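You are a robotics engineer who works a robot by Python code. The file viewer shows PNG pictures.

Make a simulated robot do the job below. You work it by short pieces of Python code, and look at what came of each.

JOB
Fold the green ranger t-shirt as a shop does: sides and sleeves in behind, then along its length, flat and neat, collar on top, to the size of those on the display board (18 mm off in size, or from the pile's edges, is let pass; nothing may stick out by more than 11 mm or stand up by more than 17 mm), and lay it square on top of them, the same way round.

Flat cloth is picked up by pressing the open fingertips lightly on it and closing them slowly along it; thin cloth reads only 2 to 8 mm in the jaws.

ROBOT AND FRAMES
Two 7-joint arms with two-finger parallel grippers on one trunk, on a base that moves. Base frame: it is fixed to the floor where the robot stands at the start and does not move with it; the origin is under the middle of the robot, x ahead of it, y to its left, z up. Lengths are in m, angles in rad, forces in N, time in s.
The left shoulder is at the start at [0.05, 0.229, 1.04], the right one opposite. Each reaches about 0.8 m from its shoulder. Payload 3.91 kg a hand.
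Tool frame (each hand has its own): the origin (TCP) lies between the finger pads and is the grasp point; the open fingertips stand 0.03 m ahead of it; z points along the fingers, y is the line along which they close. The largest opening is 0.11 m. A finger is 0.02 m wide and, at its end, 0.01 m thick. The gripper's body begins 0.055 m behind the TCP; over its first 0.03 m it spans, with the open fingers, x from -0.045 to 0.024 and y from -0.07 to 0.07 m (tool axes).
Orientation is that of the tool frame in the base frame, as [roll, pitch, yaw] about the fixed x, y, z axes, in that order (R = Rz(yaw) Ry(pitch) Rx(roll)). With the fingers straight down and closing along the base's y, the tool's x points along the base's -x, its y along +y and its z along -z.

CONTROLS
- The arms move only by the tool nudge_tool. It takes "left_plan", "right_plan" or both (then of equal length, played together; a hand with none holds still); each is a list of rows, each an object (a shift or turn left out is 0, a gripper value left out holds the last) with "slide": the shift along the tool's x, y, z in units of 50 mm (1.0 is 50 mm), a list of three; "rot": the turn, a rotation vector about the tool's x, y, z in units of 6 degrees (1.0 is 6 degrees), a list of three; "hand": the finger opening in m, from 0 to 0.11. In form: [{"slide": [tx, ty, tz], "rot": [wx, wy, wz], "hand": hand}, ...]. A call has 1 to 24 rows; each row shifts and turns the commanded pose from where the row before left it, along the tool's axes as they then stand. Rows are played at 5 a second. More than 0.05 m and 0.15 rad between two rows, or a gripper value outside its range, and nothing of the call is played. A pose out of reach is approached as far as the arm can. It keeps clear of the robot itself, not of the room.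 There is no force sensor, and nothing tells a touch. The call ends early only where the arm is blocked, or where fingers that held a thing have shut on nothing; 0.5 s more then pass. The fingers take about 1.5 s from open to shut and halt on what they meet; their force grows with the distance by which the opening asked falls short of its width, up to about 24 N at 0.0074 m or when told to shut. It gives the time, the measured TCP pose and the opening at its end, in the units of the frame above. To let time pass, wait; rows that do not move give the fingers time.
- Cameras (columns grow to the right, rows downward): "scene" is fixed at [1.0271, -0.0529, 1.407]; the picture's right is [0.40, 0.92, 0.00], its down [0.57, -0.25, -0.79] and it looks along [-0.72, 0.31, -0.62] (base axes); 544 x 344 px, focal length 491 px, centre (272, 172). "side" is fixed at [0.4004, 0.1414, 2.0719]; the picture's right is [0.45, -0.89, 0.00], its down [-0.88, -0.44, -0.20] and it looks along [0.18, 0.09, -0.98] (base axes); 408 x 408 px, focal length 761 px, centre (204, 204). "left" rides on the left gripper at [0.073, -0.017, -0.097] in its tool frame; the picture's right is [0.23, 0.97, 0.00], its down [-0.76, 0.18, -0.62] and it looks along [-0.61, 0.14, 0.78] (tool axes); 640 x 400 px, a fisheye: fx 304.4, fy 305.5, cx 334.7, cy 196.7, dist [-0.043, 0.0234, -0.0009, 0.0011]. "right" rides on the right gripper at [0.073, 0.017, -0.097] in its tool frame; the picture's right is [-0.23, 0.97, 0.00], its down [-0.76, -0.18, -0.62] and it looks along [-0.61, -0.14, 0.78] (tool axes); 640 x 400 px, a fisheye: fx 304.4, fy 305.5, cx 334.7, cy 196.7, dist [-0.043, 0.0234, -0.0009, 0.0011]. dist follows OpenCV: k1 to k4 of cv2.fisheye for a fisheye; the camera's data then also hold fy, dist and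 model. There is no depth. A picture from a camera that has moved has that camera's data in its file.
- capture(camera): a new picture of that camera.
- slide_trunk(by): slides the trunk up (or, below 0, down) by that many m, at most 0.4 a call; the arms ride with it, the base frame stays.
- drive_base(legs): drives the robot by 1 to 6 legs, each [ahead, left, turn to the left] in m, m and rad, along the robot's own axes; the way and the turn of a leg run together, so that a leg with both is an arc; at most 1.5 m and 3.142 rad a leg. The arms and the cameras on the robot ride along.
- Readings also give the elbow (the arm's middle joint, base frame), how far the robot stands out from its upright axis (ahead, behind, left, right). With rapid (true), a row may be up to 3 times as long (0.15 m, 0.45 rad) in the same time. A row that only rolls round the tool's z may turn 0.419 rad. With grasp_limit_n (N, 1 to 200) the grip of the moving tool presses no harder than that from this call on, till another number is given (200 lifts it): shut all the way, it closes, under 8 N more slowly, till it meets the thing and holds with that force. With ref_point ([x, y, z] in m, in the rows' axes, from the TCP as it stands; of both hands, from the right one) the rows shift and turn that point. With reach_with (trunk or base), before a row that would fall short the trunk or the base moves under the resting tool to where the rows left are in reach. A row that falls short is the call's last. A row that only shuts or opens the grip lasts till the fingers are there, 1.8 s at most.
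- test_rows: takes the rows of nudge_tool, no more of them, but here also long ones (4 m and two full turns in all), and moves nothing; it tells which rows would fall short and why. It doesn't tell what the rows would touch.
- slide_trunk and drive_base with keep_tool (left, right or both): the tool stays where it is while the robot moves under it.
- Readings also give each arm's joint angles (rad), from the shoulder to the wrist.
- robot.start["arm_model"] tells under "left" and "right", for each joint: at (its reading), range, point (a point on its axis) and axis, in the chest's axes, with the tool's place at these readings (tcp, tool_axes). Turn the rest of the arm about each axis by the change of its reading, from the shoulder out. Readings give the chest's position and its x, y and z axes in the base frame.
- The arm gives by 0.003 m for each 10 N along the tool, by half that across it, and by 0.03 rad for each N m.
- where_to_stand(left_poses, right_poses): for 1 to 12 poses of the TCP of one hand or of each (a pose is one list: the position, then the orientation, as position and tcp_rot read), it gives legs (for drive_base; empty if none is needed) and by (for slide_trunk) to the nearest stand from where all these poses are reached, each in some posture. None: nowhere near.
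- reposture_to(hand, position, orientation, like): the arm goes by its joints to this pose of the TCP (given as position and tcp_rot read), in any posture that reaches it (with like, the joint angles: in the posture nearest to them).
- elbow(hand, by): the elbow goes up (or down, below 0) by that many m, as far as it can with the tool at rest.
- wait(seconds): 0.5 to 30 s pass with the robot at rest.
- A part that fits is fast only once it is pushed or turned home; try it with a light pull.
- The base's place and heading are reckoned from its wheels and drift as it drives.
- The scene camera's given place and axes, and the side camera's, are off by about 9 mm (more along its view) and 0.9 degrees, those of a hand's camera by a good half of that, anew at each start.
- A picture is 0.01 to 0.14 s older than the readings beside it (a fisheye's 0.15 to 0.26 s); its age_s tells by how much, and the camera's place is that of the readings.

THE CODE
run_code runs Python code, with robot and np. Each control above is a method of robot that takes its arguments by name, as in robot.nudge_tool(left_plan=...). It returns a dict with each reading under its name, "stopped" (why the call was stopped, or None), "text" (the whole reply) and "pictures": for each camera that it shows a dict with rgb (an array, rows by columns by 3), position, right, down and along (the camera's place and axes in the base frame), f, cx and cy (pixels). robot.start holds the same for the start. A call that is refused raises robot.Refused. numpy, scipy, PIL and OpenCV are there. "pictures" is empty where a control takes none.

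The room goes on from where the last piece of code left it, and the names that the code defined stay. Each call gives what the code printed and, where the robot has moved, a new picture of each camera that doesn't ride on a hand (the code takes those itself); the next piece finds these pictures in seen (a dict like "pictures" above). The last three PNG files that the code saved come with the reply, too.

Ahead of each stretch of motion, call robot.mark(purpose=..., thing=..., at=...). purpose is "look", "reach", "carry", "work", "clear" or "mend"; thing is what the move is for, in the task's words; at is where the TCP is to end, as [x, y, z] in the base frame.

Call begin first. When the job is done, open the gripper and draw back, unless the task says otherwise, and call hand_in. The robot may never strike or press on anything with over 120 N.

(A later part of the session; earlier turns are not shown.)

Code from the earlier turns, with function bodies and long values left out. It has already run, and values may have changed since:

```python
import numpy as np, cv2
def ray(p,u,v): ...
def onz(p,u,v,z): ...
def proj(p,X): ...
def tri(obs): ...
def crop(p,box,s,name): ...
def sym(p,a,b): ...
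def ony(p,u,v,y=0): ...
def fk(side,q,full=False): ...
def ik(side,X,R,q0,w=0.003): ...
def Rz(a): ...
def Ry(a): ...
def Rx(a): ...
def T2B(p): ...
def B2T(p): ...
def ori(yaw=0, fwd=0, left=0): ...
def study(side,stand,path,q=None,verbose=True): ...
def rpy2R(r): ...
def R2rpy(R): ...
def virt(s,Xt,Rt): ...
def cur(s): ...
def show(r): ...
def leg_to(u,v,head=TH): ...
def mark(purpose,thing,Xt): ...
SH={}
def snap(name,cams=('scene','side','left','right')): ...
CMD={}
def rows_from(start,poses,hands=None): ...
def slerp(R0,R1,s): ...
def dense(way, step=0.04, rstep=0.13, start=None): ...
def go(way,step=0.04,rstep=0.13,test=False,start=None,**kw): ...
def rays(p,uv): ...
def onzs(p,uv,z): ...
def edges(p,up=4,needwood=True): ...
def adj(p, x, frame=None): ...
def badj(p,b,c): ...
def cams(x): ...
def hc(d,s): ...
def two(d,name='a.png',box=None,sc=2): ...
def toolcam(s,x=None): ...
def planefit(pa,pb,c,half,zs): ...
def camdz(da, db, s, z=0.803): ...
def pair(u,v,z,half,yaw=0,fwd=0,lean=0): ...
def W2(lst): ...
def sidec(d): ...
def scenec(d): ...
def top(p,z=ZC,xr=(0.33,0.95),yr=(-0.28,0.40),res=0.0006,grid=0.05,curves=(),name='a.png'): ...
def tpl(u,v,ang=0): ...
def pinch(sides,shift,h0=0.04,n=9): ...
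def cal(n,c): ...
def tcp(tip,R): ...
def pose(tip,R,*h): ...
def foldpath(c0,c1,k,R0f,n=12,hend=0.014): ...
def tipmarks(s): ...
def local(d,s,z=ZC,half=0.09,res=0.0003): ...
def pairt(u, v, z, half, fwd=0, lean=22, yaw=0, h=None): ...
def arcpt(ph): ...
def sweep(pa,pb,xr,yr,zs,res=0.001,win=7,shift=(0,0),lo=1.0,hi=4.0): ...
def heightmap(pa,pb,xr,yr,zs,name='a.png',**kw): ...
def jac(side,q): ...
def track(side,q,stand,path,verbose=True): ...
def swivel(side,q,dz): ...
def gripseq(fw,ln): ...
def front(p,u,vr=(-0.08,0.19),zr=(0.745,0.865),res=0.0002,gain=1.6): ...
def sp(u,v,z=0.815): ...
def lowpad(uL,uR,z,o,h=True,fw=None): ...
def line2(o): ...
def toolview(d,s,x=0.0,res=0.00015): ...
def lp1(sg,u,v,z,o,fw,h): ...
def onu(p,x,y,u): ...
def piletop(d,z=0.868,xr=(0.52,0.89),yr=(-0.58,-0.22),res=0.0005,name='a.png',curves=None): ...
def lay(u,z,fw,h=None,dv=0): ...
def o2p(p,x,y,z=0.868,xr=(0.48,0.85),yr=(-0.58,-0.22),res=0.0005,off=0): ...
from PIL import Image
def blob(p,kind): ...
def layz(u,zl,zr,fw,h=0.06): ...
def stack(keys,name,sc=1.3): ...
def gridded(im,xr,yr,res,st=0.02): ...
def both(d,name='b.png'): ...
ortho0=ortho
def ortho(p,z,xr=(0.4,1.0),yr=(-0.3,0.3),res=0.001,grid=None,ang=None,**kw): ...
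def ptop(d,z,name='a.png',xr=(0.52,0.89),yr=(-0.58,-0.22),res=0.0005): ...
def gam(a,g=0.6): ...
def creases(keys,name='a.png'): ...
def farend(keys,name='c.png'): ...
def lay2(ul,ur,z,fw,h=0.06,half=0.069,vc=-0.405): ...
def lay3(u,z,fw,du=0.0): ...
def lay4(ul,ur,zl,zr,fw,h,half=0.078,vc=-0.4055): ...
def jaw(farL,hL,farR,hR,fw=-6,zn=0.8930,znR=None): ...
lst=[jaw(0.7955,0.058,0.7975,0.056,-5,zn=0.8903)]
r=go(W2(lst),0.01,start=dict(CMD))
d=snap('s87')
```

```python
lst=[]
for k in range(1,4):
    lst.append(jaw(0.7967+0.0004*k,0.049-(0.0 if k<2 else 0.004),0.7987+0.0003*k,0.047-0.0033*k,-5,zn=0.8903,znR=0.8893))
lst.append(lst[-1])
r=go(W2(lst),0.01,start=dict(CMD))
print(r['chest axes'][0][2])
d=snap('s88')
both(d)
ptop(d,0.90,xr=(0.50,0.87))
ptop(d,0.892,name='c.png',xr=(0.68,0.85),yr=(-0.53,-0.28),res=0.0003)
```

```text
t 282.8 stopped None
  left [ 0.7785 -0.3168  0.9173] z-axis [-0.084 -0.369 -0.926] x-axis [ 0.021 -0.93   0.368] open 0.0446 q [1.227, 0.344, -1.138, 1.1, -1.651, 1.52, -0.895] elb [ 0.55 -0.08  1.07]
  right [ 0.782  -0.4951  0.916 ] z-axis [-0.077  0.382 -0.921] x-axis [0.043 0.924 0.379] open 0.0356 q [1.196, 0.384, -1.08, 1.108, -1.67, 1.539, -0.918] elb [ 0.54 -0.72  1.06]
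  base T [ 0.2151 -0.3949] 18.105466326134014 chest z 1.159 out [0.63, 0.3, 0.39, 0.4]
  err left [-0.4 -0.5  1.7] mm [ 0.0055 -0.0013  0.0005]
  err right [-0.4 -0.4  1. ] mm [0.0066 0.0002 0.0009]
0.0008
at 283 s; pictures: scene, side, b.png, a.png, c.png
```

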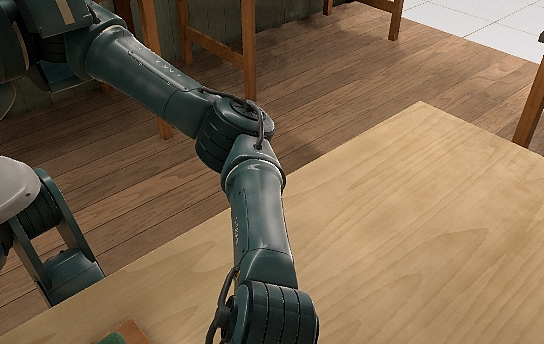

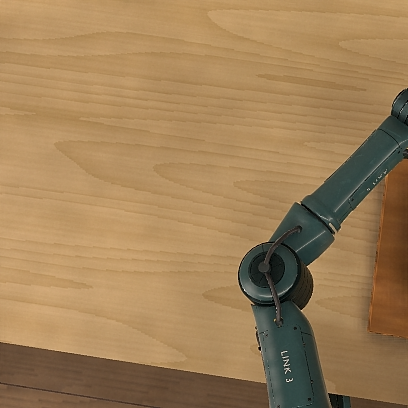

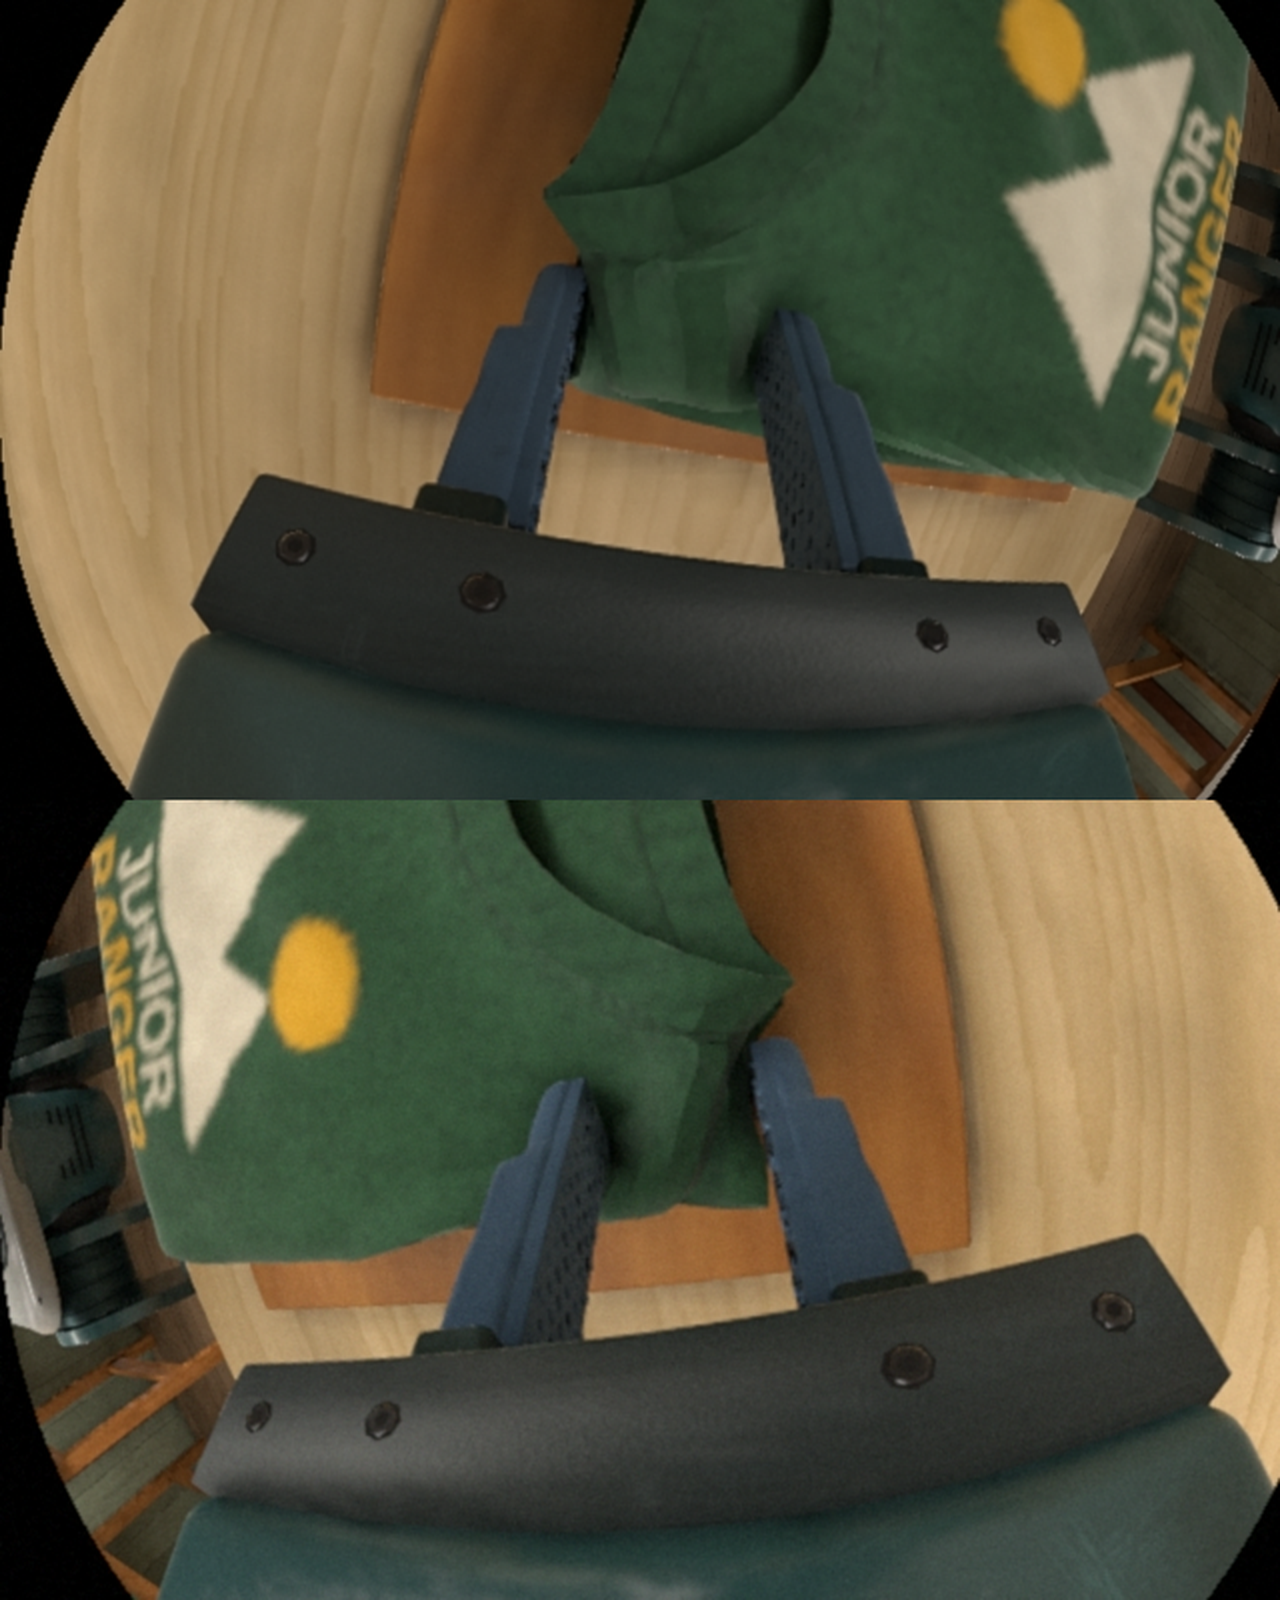

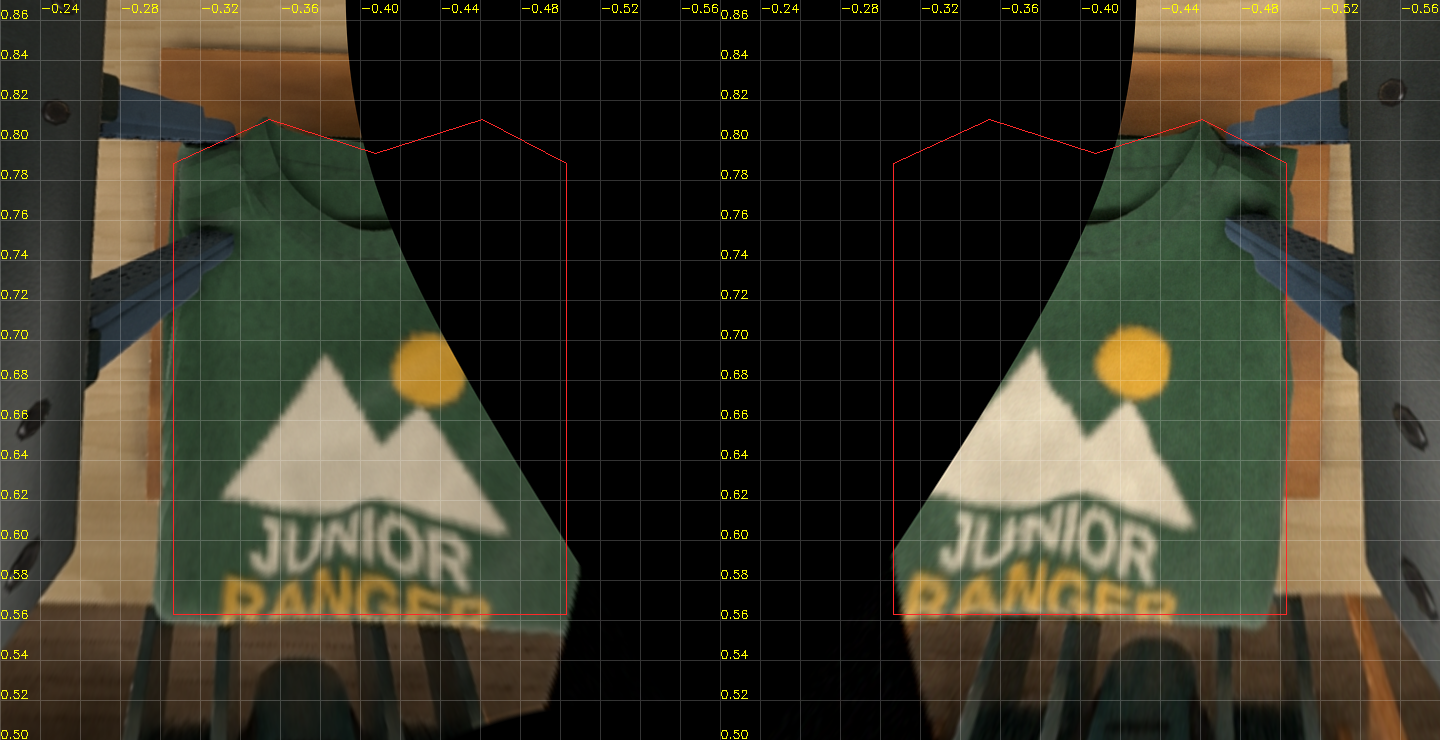

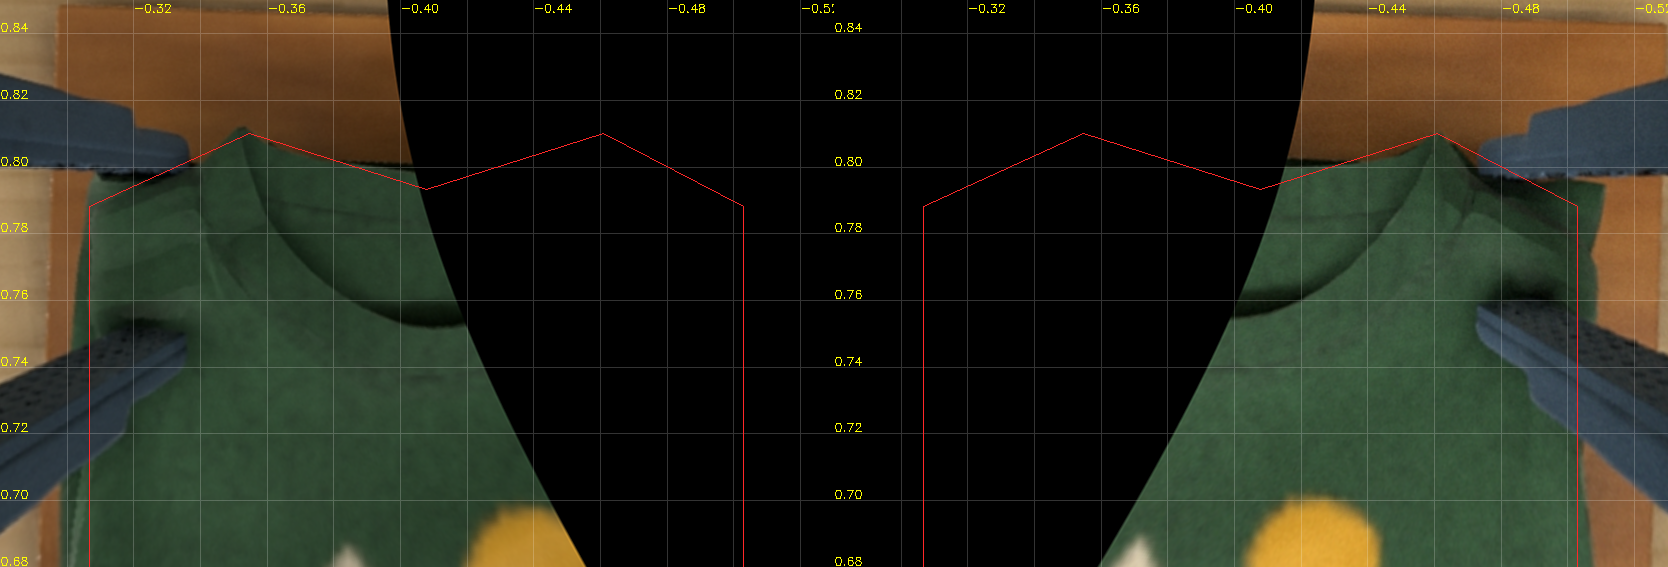

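```python
mark('clear','green ranger t-shirt',[0.70,-0.405,1.02])
lst=[jaw(0.799,0.045,0.8005,0.037,-5,zn=0.898,znR=0.898),jaw(0.802,0.045,0.803,0.037,-4,zn=0.925),lay2(0.76,0.76,0.965,0,0.05,half=0.0728),lay2(0.70,0.70,0.995,0,0.05,half=0.0728)]
r=go(W2(lst),[0.004,0.014,0.03,0.035],start=dict(CMD))
d=snap('s89')
both(d)
ptop(d,0.90,name='c.png',xr=(0.50,0.87))
pl,pr=hc(d,'left'),hc(d,'right')
res=heightmap(pl,pr,(0.54,0.82),(-0.53,-0.29),np.arange(0.86,0.94,0.001),win=6,lo=1.2,hi=5,name='a.png')
```

```text
t 285.2 stopped None
  left [ 0.7011 -0.3192  1.0211] z-axis [ 0.001 -0.451 -0.892] x-axis [-0.011 -0.892  0.451] open 0.05 q [1.237, 0.557, -1.005, 1.651, -1.581, 1.569, -0.571] elb [ 0.53 -0.02  1.08]
  right [ 0.6993 -0.4916  1.0215] z-axis [ 0.011  0.454 -0.891] x-axis [0.011 0.891 0.454] open 0.05 q [1.189, 0.602, -0.937, 1.684, -1.592, 1.602, -0.576] elb [ 0.51 -0.79  1.07]
  base T [ 0.2151 -0.3949] 18.105466326134014 chest z 1.1602 out [0.55, 0.3, 0.45, 0.47]
  err left [ 0.1 -0.6 -0.6] mm [ 0.0032 -0.0059  0.0031]
  err right [ 0.3 -0.2 -0.2] mm [-0.0003 -0.005  -0.003 ]
du (np.float32(0.54607505), np.float64(-0.006))
at 285 s; pictures: scene, side, b.png, c.png, a.png
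```

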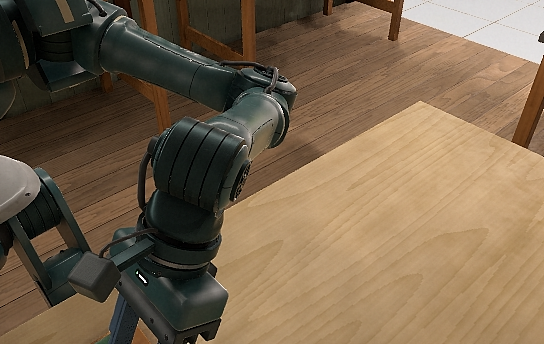

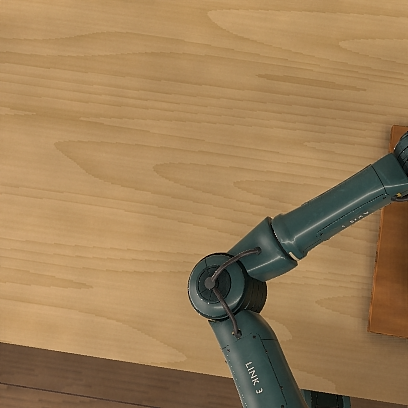

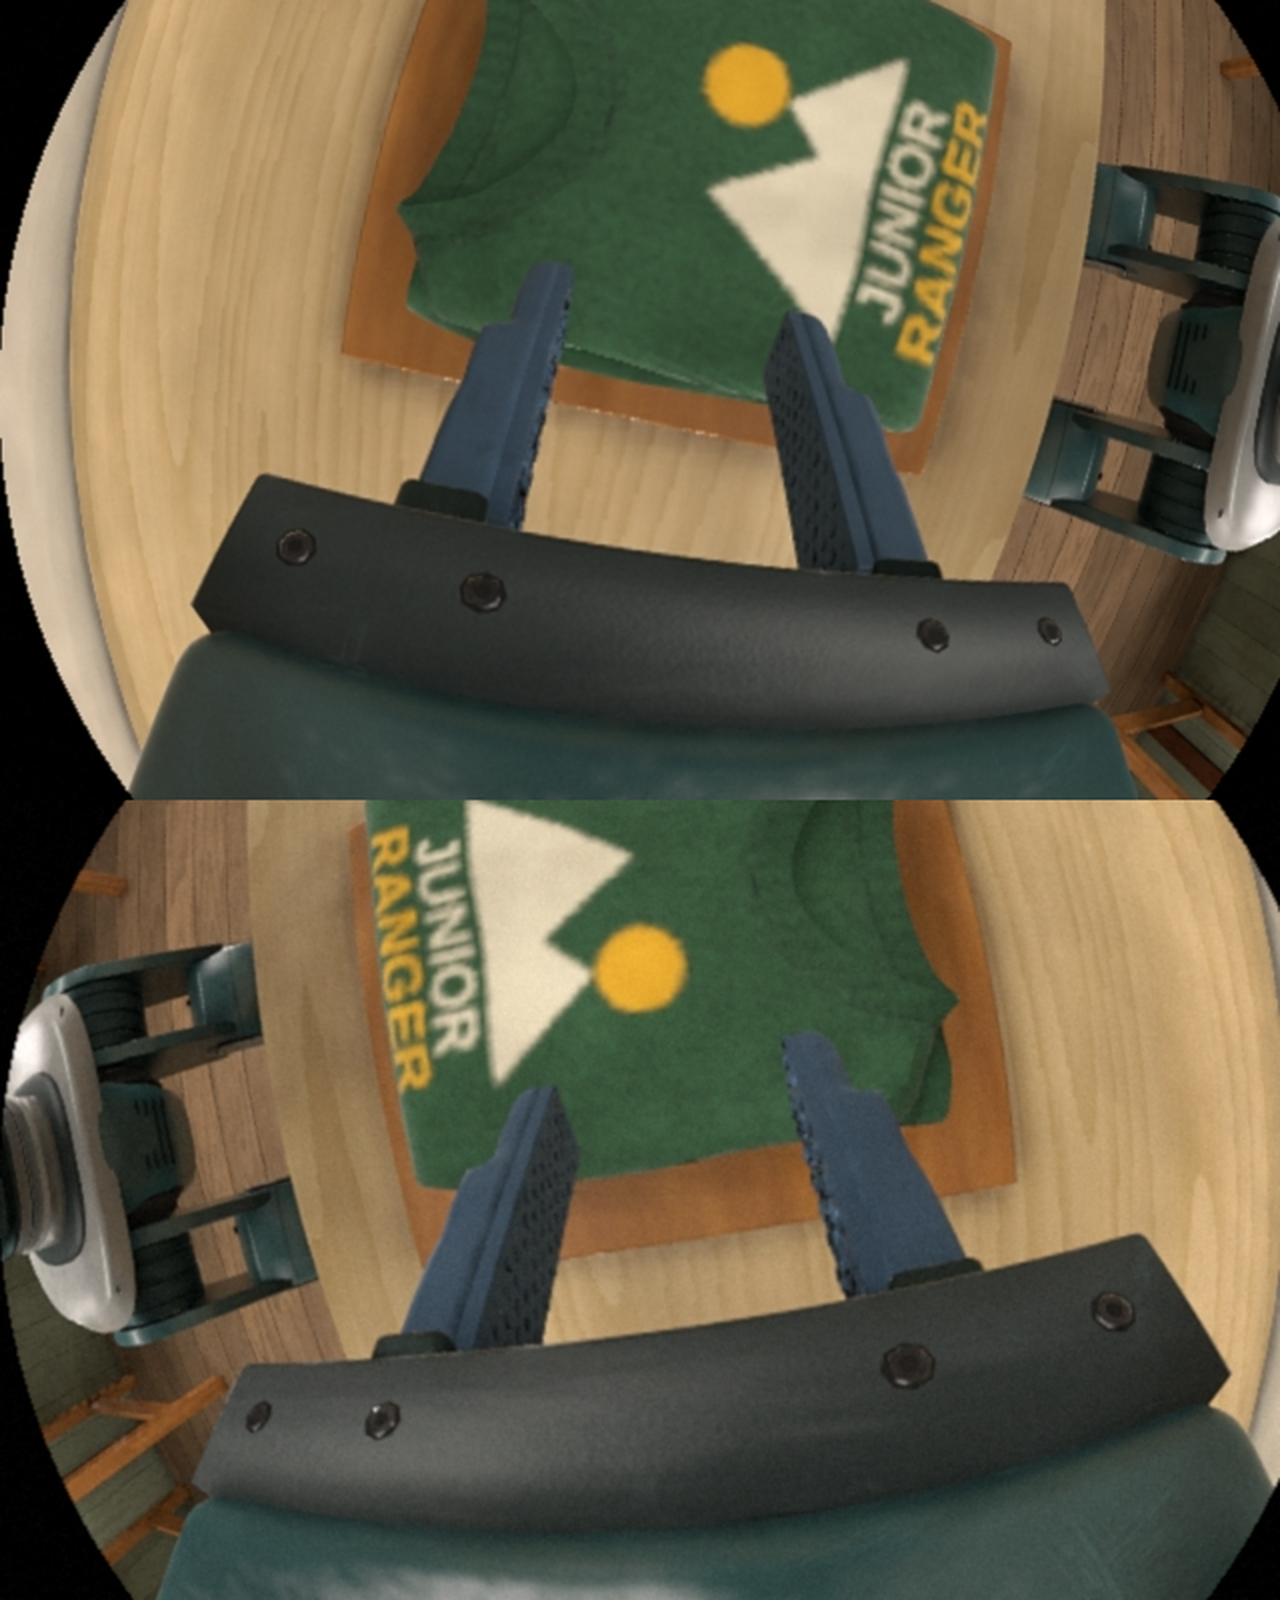

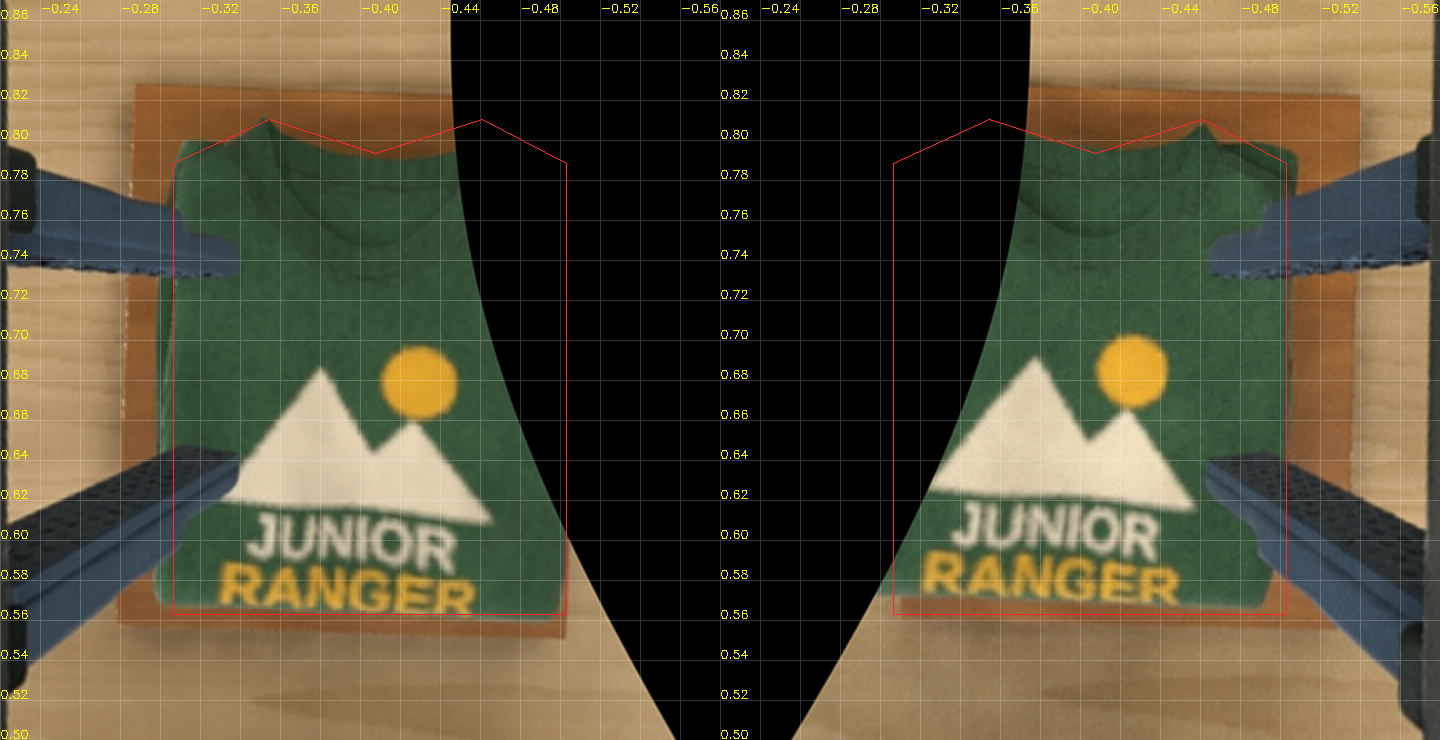

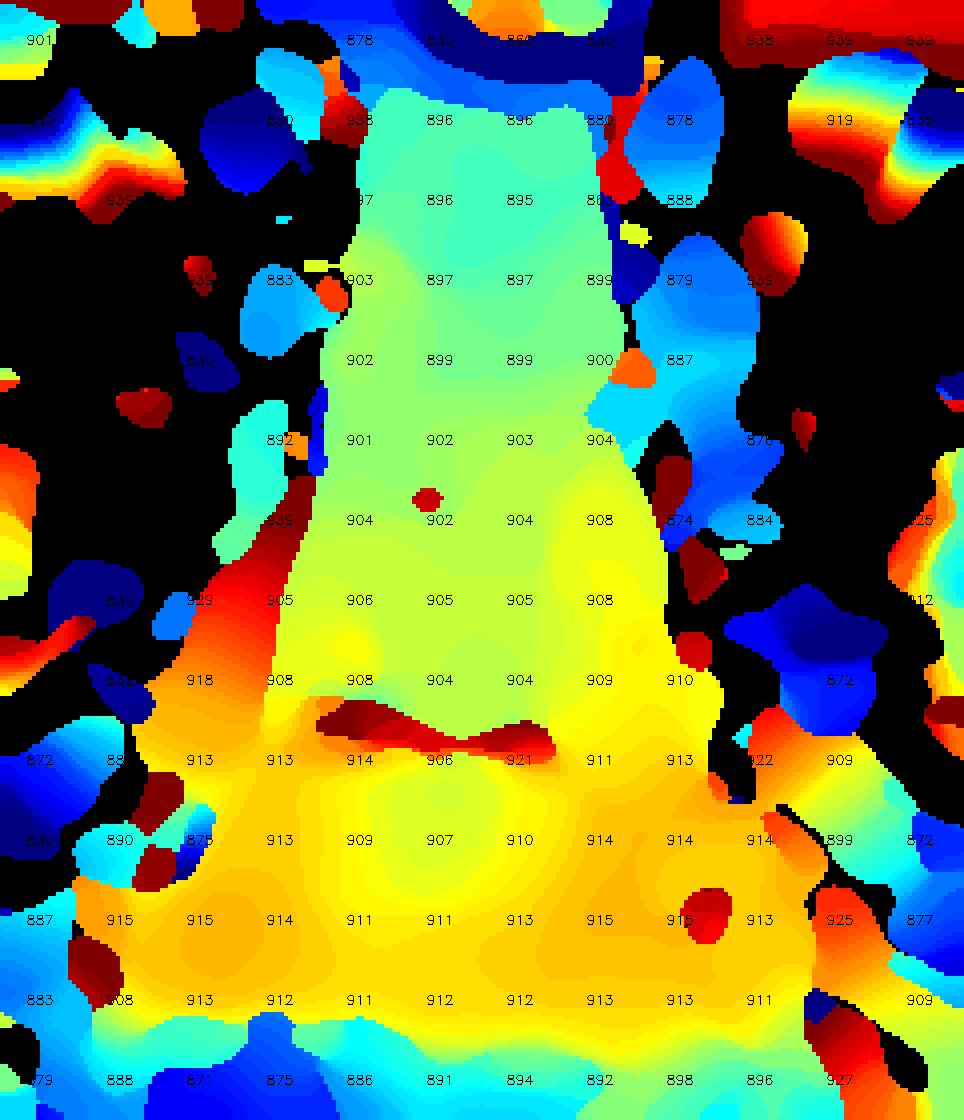

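```python
def zoom(p,z,xr,yr,res=0.0003):
    im=ortho0(p,z,xr,yr,res); return gridded(gam(im,0.8),xr,yr,res,0.01)
L=hc(d,'left'); R_=hc(d,'right')
a=zoom(L,0.895,(0.545,0.825),(-0.40,-0.27)); b=zoom(R_,0.895,(0.545,0.825),(-0.54,-0.41))
L2=hc(SH['s84'],'left')
Image.fromarray(np.hstack([a,b])).resize((int((a.shape[1]+b.shape[1])*1.5),int(a.shape[0]*1.5)),Image.LANCZOS).save('a.png')
im=np.hstack([gam(d['left']['rgb'][60:230,170:330],0.7),gam(d['right']['rgb'][40:210,370:530],0.7)])
Image.fromarray(im).resize((320*5,170*5),Image.LANCZOS).save('c.png')
```

```text
at 285 s; pictures: a.png, c.png
```

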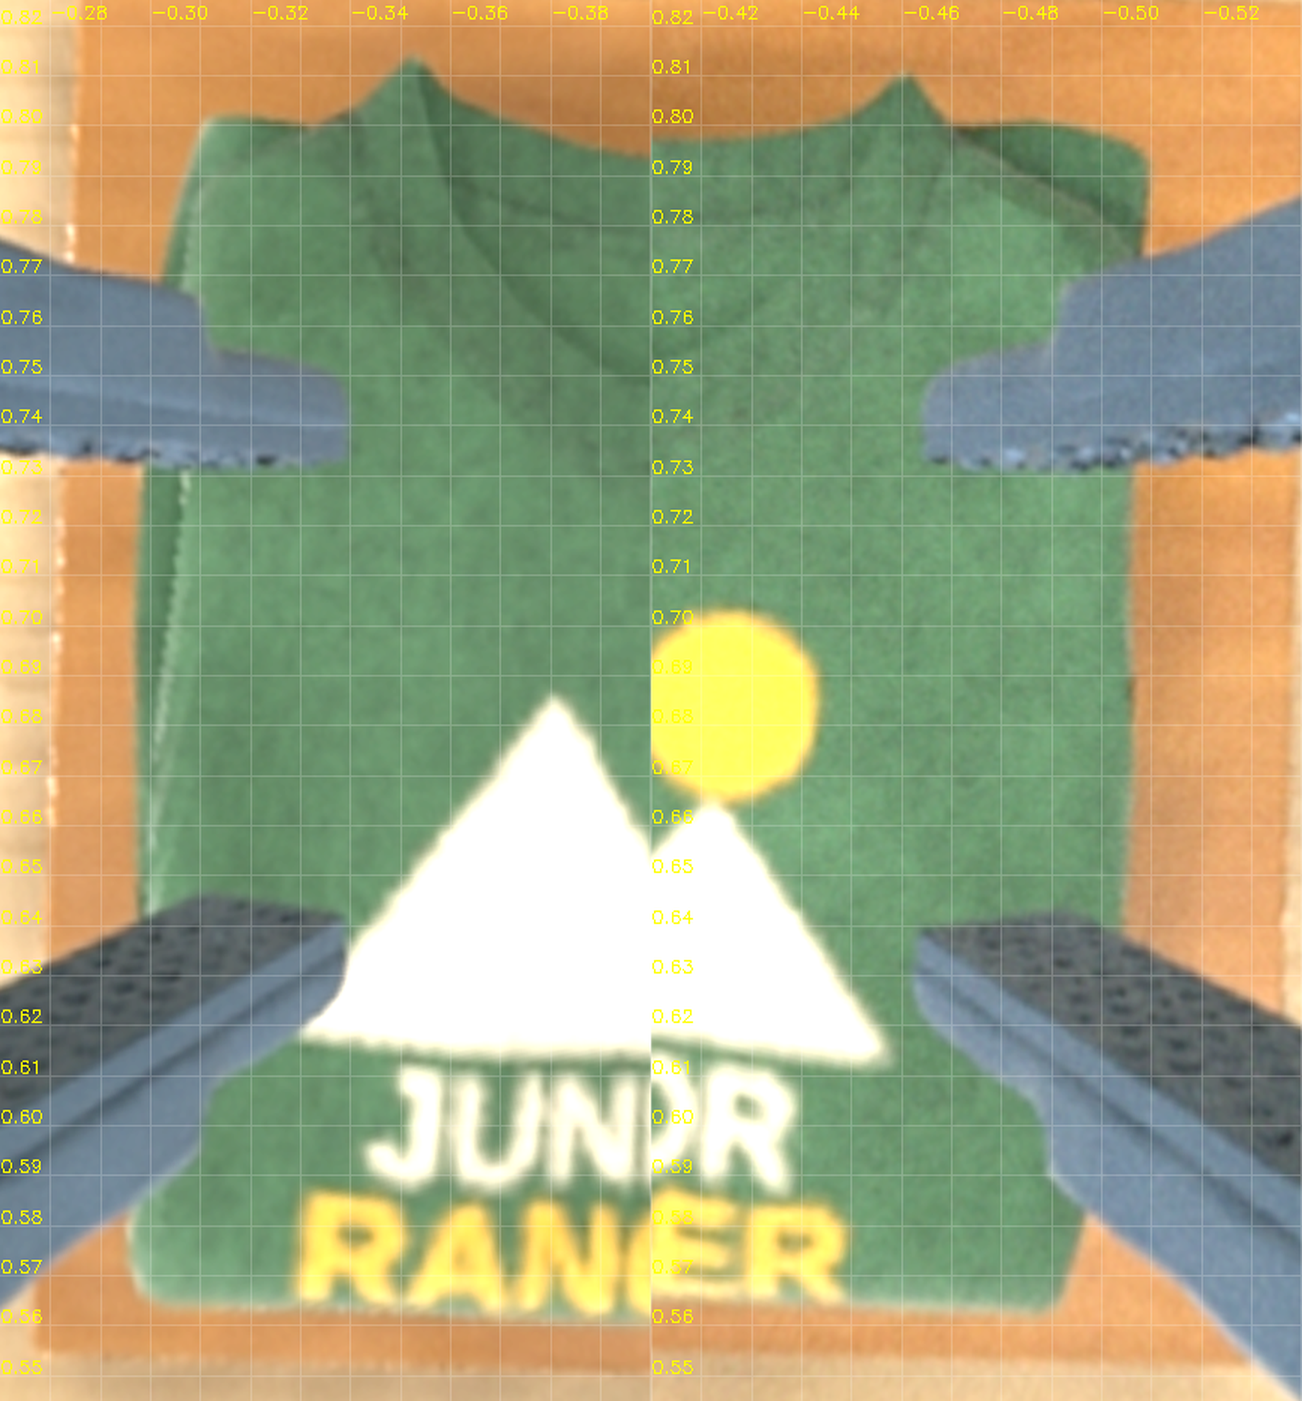

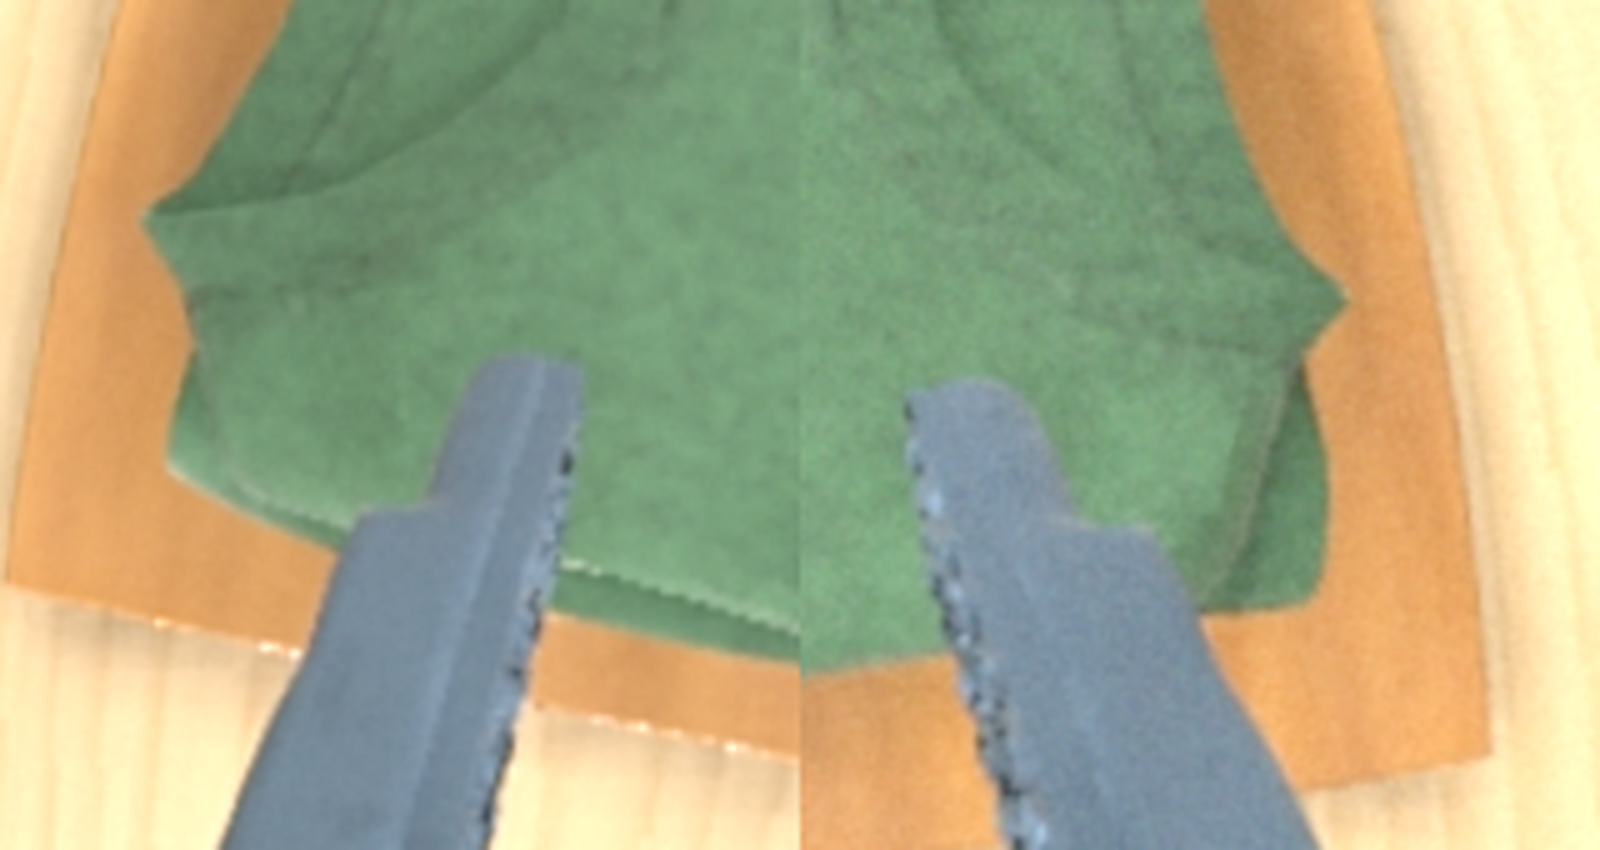

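```python
ims=[]
for k,z in (('s44',0.872),('s46',0.868),('s67',0.875)):
    a=zoom(hc(SH[k],'left'),z,(0.545,0.825),(-0.37,-0.28),0.0004); b=zoom(hc(SH[k],'right'),z,(0.545,0.825),(-0.53,-0.44),0.0004)
    ims+= [a,b]
im=Image.fromarray(np.hstack(ims)); im.resize((int(im.width*1.3),int(im.height*1.3)),Image.LANCZOS).save('a.png')
im=np.hstack([gam(SH['s24']['right']['rgb'][50:300,0:230],0.7),gam(SH['s25']['right']['rgb'][50:300,0:230],0.7),gam(SH['s12']['right']['rgb'][0:250,0:230],0.7)])
Image.fromarray(im).resize((690*2,250*2),Image.LANCZOS).save('c.png')
```

```text
at 285 s; pictures: a.png, c.png
```

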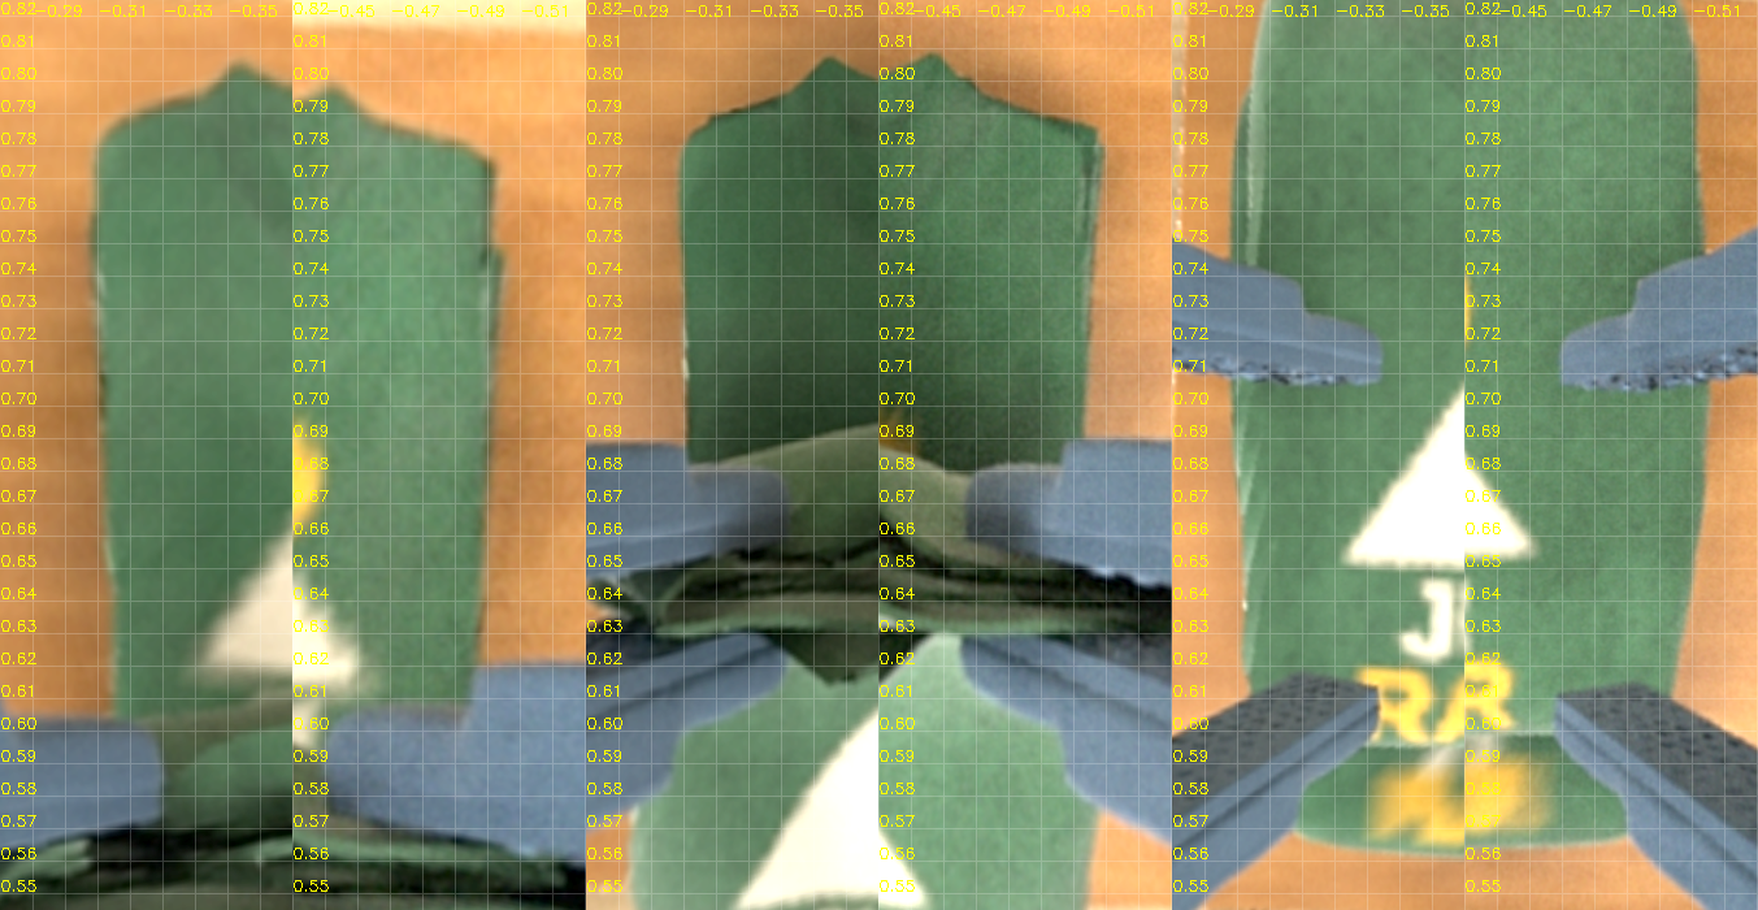

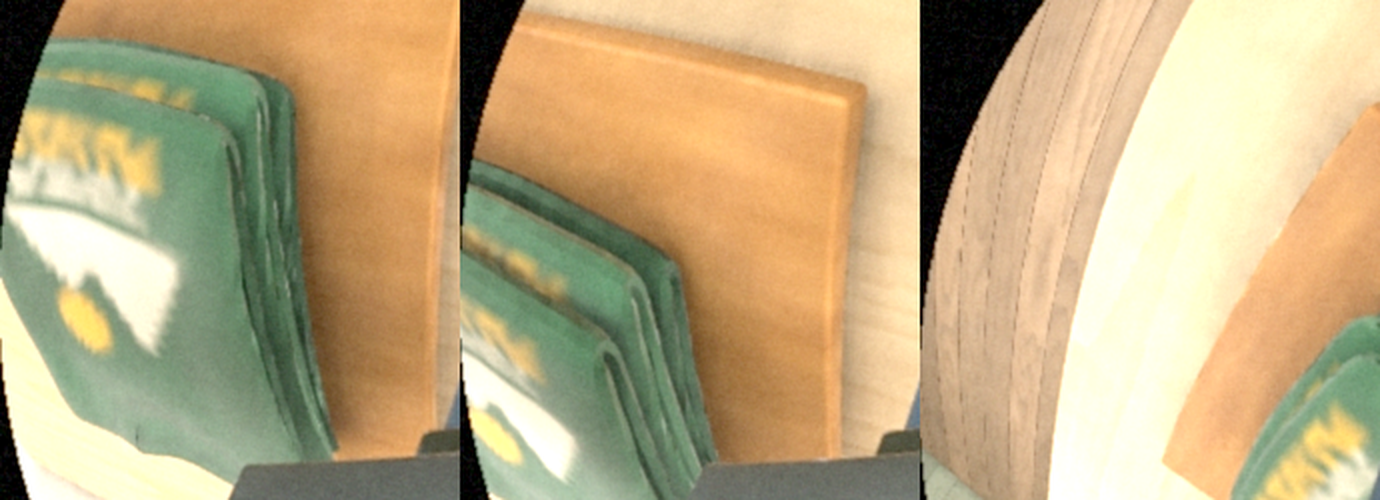

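```python
def LH(vface,z,u=0.66,lean=5,h=0.108): return pairt(u,vface+0.010,z,0.0,0,lean,-0.7,h)[0]
YR=-18; eR=np.array([np.cos(np.radians(YR)),np.sin(np.radians(YR))])
NEAR=np.array([0.7445,-0.4815])   # inner face of the near finger
def RH(h,zn,fw=-2.5,lean=6,off=0.0):
    c=NEAR+eR*(h/2+off)
    return pairt(c[0],c[1],zn-(h/2+0.005)*np.sin(np.radians(-fw)),0.0,fw,lean,YR,h)[1]
print(np.round(RH(0.062,0.888)[0],4),np.round(RH(0.062,0.888)[1],3))
lst=[(LH(-0.290,0.945,u=0.67,lean=12),RH(0.062,0.945,lean=12)),(LH(-0.287,0.915),RH(0.062,0.915))]
full=lst+[(LH(-0.287,0.879),RH(0.062,0.888)),(LH(-0.309,0.879),RH(0.045,0.888))]
r=go(W2(full),0.02,test=True)
if 'every row' in r['text']:
    mark('mend','green ranger t-shirt (square its left side, tuck in the right hem corner)',[0.66,-0.297,0.909])
    r=go(W2(lst),[0.025,0.015])
    d=snap('s90')
    both(d)
    ptop(d,0.892,xr=(0.52,0.85))
```

```text
[ 0.7743 -0.4945  0.9162] [[ 0.312  0.95  -0.009]
 [ 0.944 -0.309  0.113]
 [ 0.104 -0.044 -0.994]]
11 rows; every row is in reach
t 287.0 stopped None
  left [ 0.661  -0.2751  0.9446] z-axis [-0.005 -0.091 -0.996] x-axis [-0.012 -0.996  0.091] open 0.1084 q [1.215, 0.613, -1.203, 1.806, -1.777, 1.707, -0.463] elb [ 0.51 -0.    1.08]
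  right [ 0.7738 -0.494   0.9433] z-axis [-0.012  0.118 -0.993] x-axis [0.314 0.943 0.109] open 0.0623 q [1.292, 0.351, -1.173, 1.216, -1.833, 1.674, -0.456] elb [ 0.55 -0.71  1.09]
  base T [ 0.2151 -0.3949] 18.105466326134014 chest z 1.1602 out [0.62, 0.3, 0.46, 0.39]
  err left [ 0.9 -0.7 -0.3] mm [-0.0037  0.0036 -0.0002]
  err right [-0.4  0.4  0.1] mm [ 0.0056  0.0031 -0.0025]
at 287 s; pictures: scene, side, b.png, a.png
```

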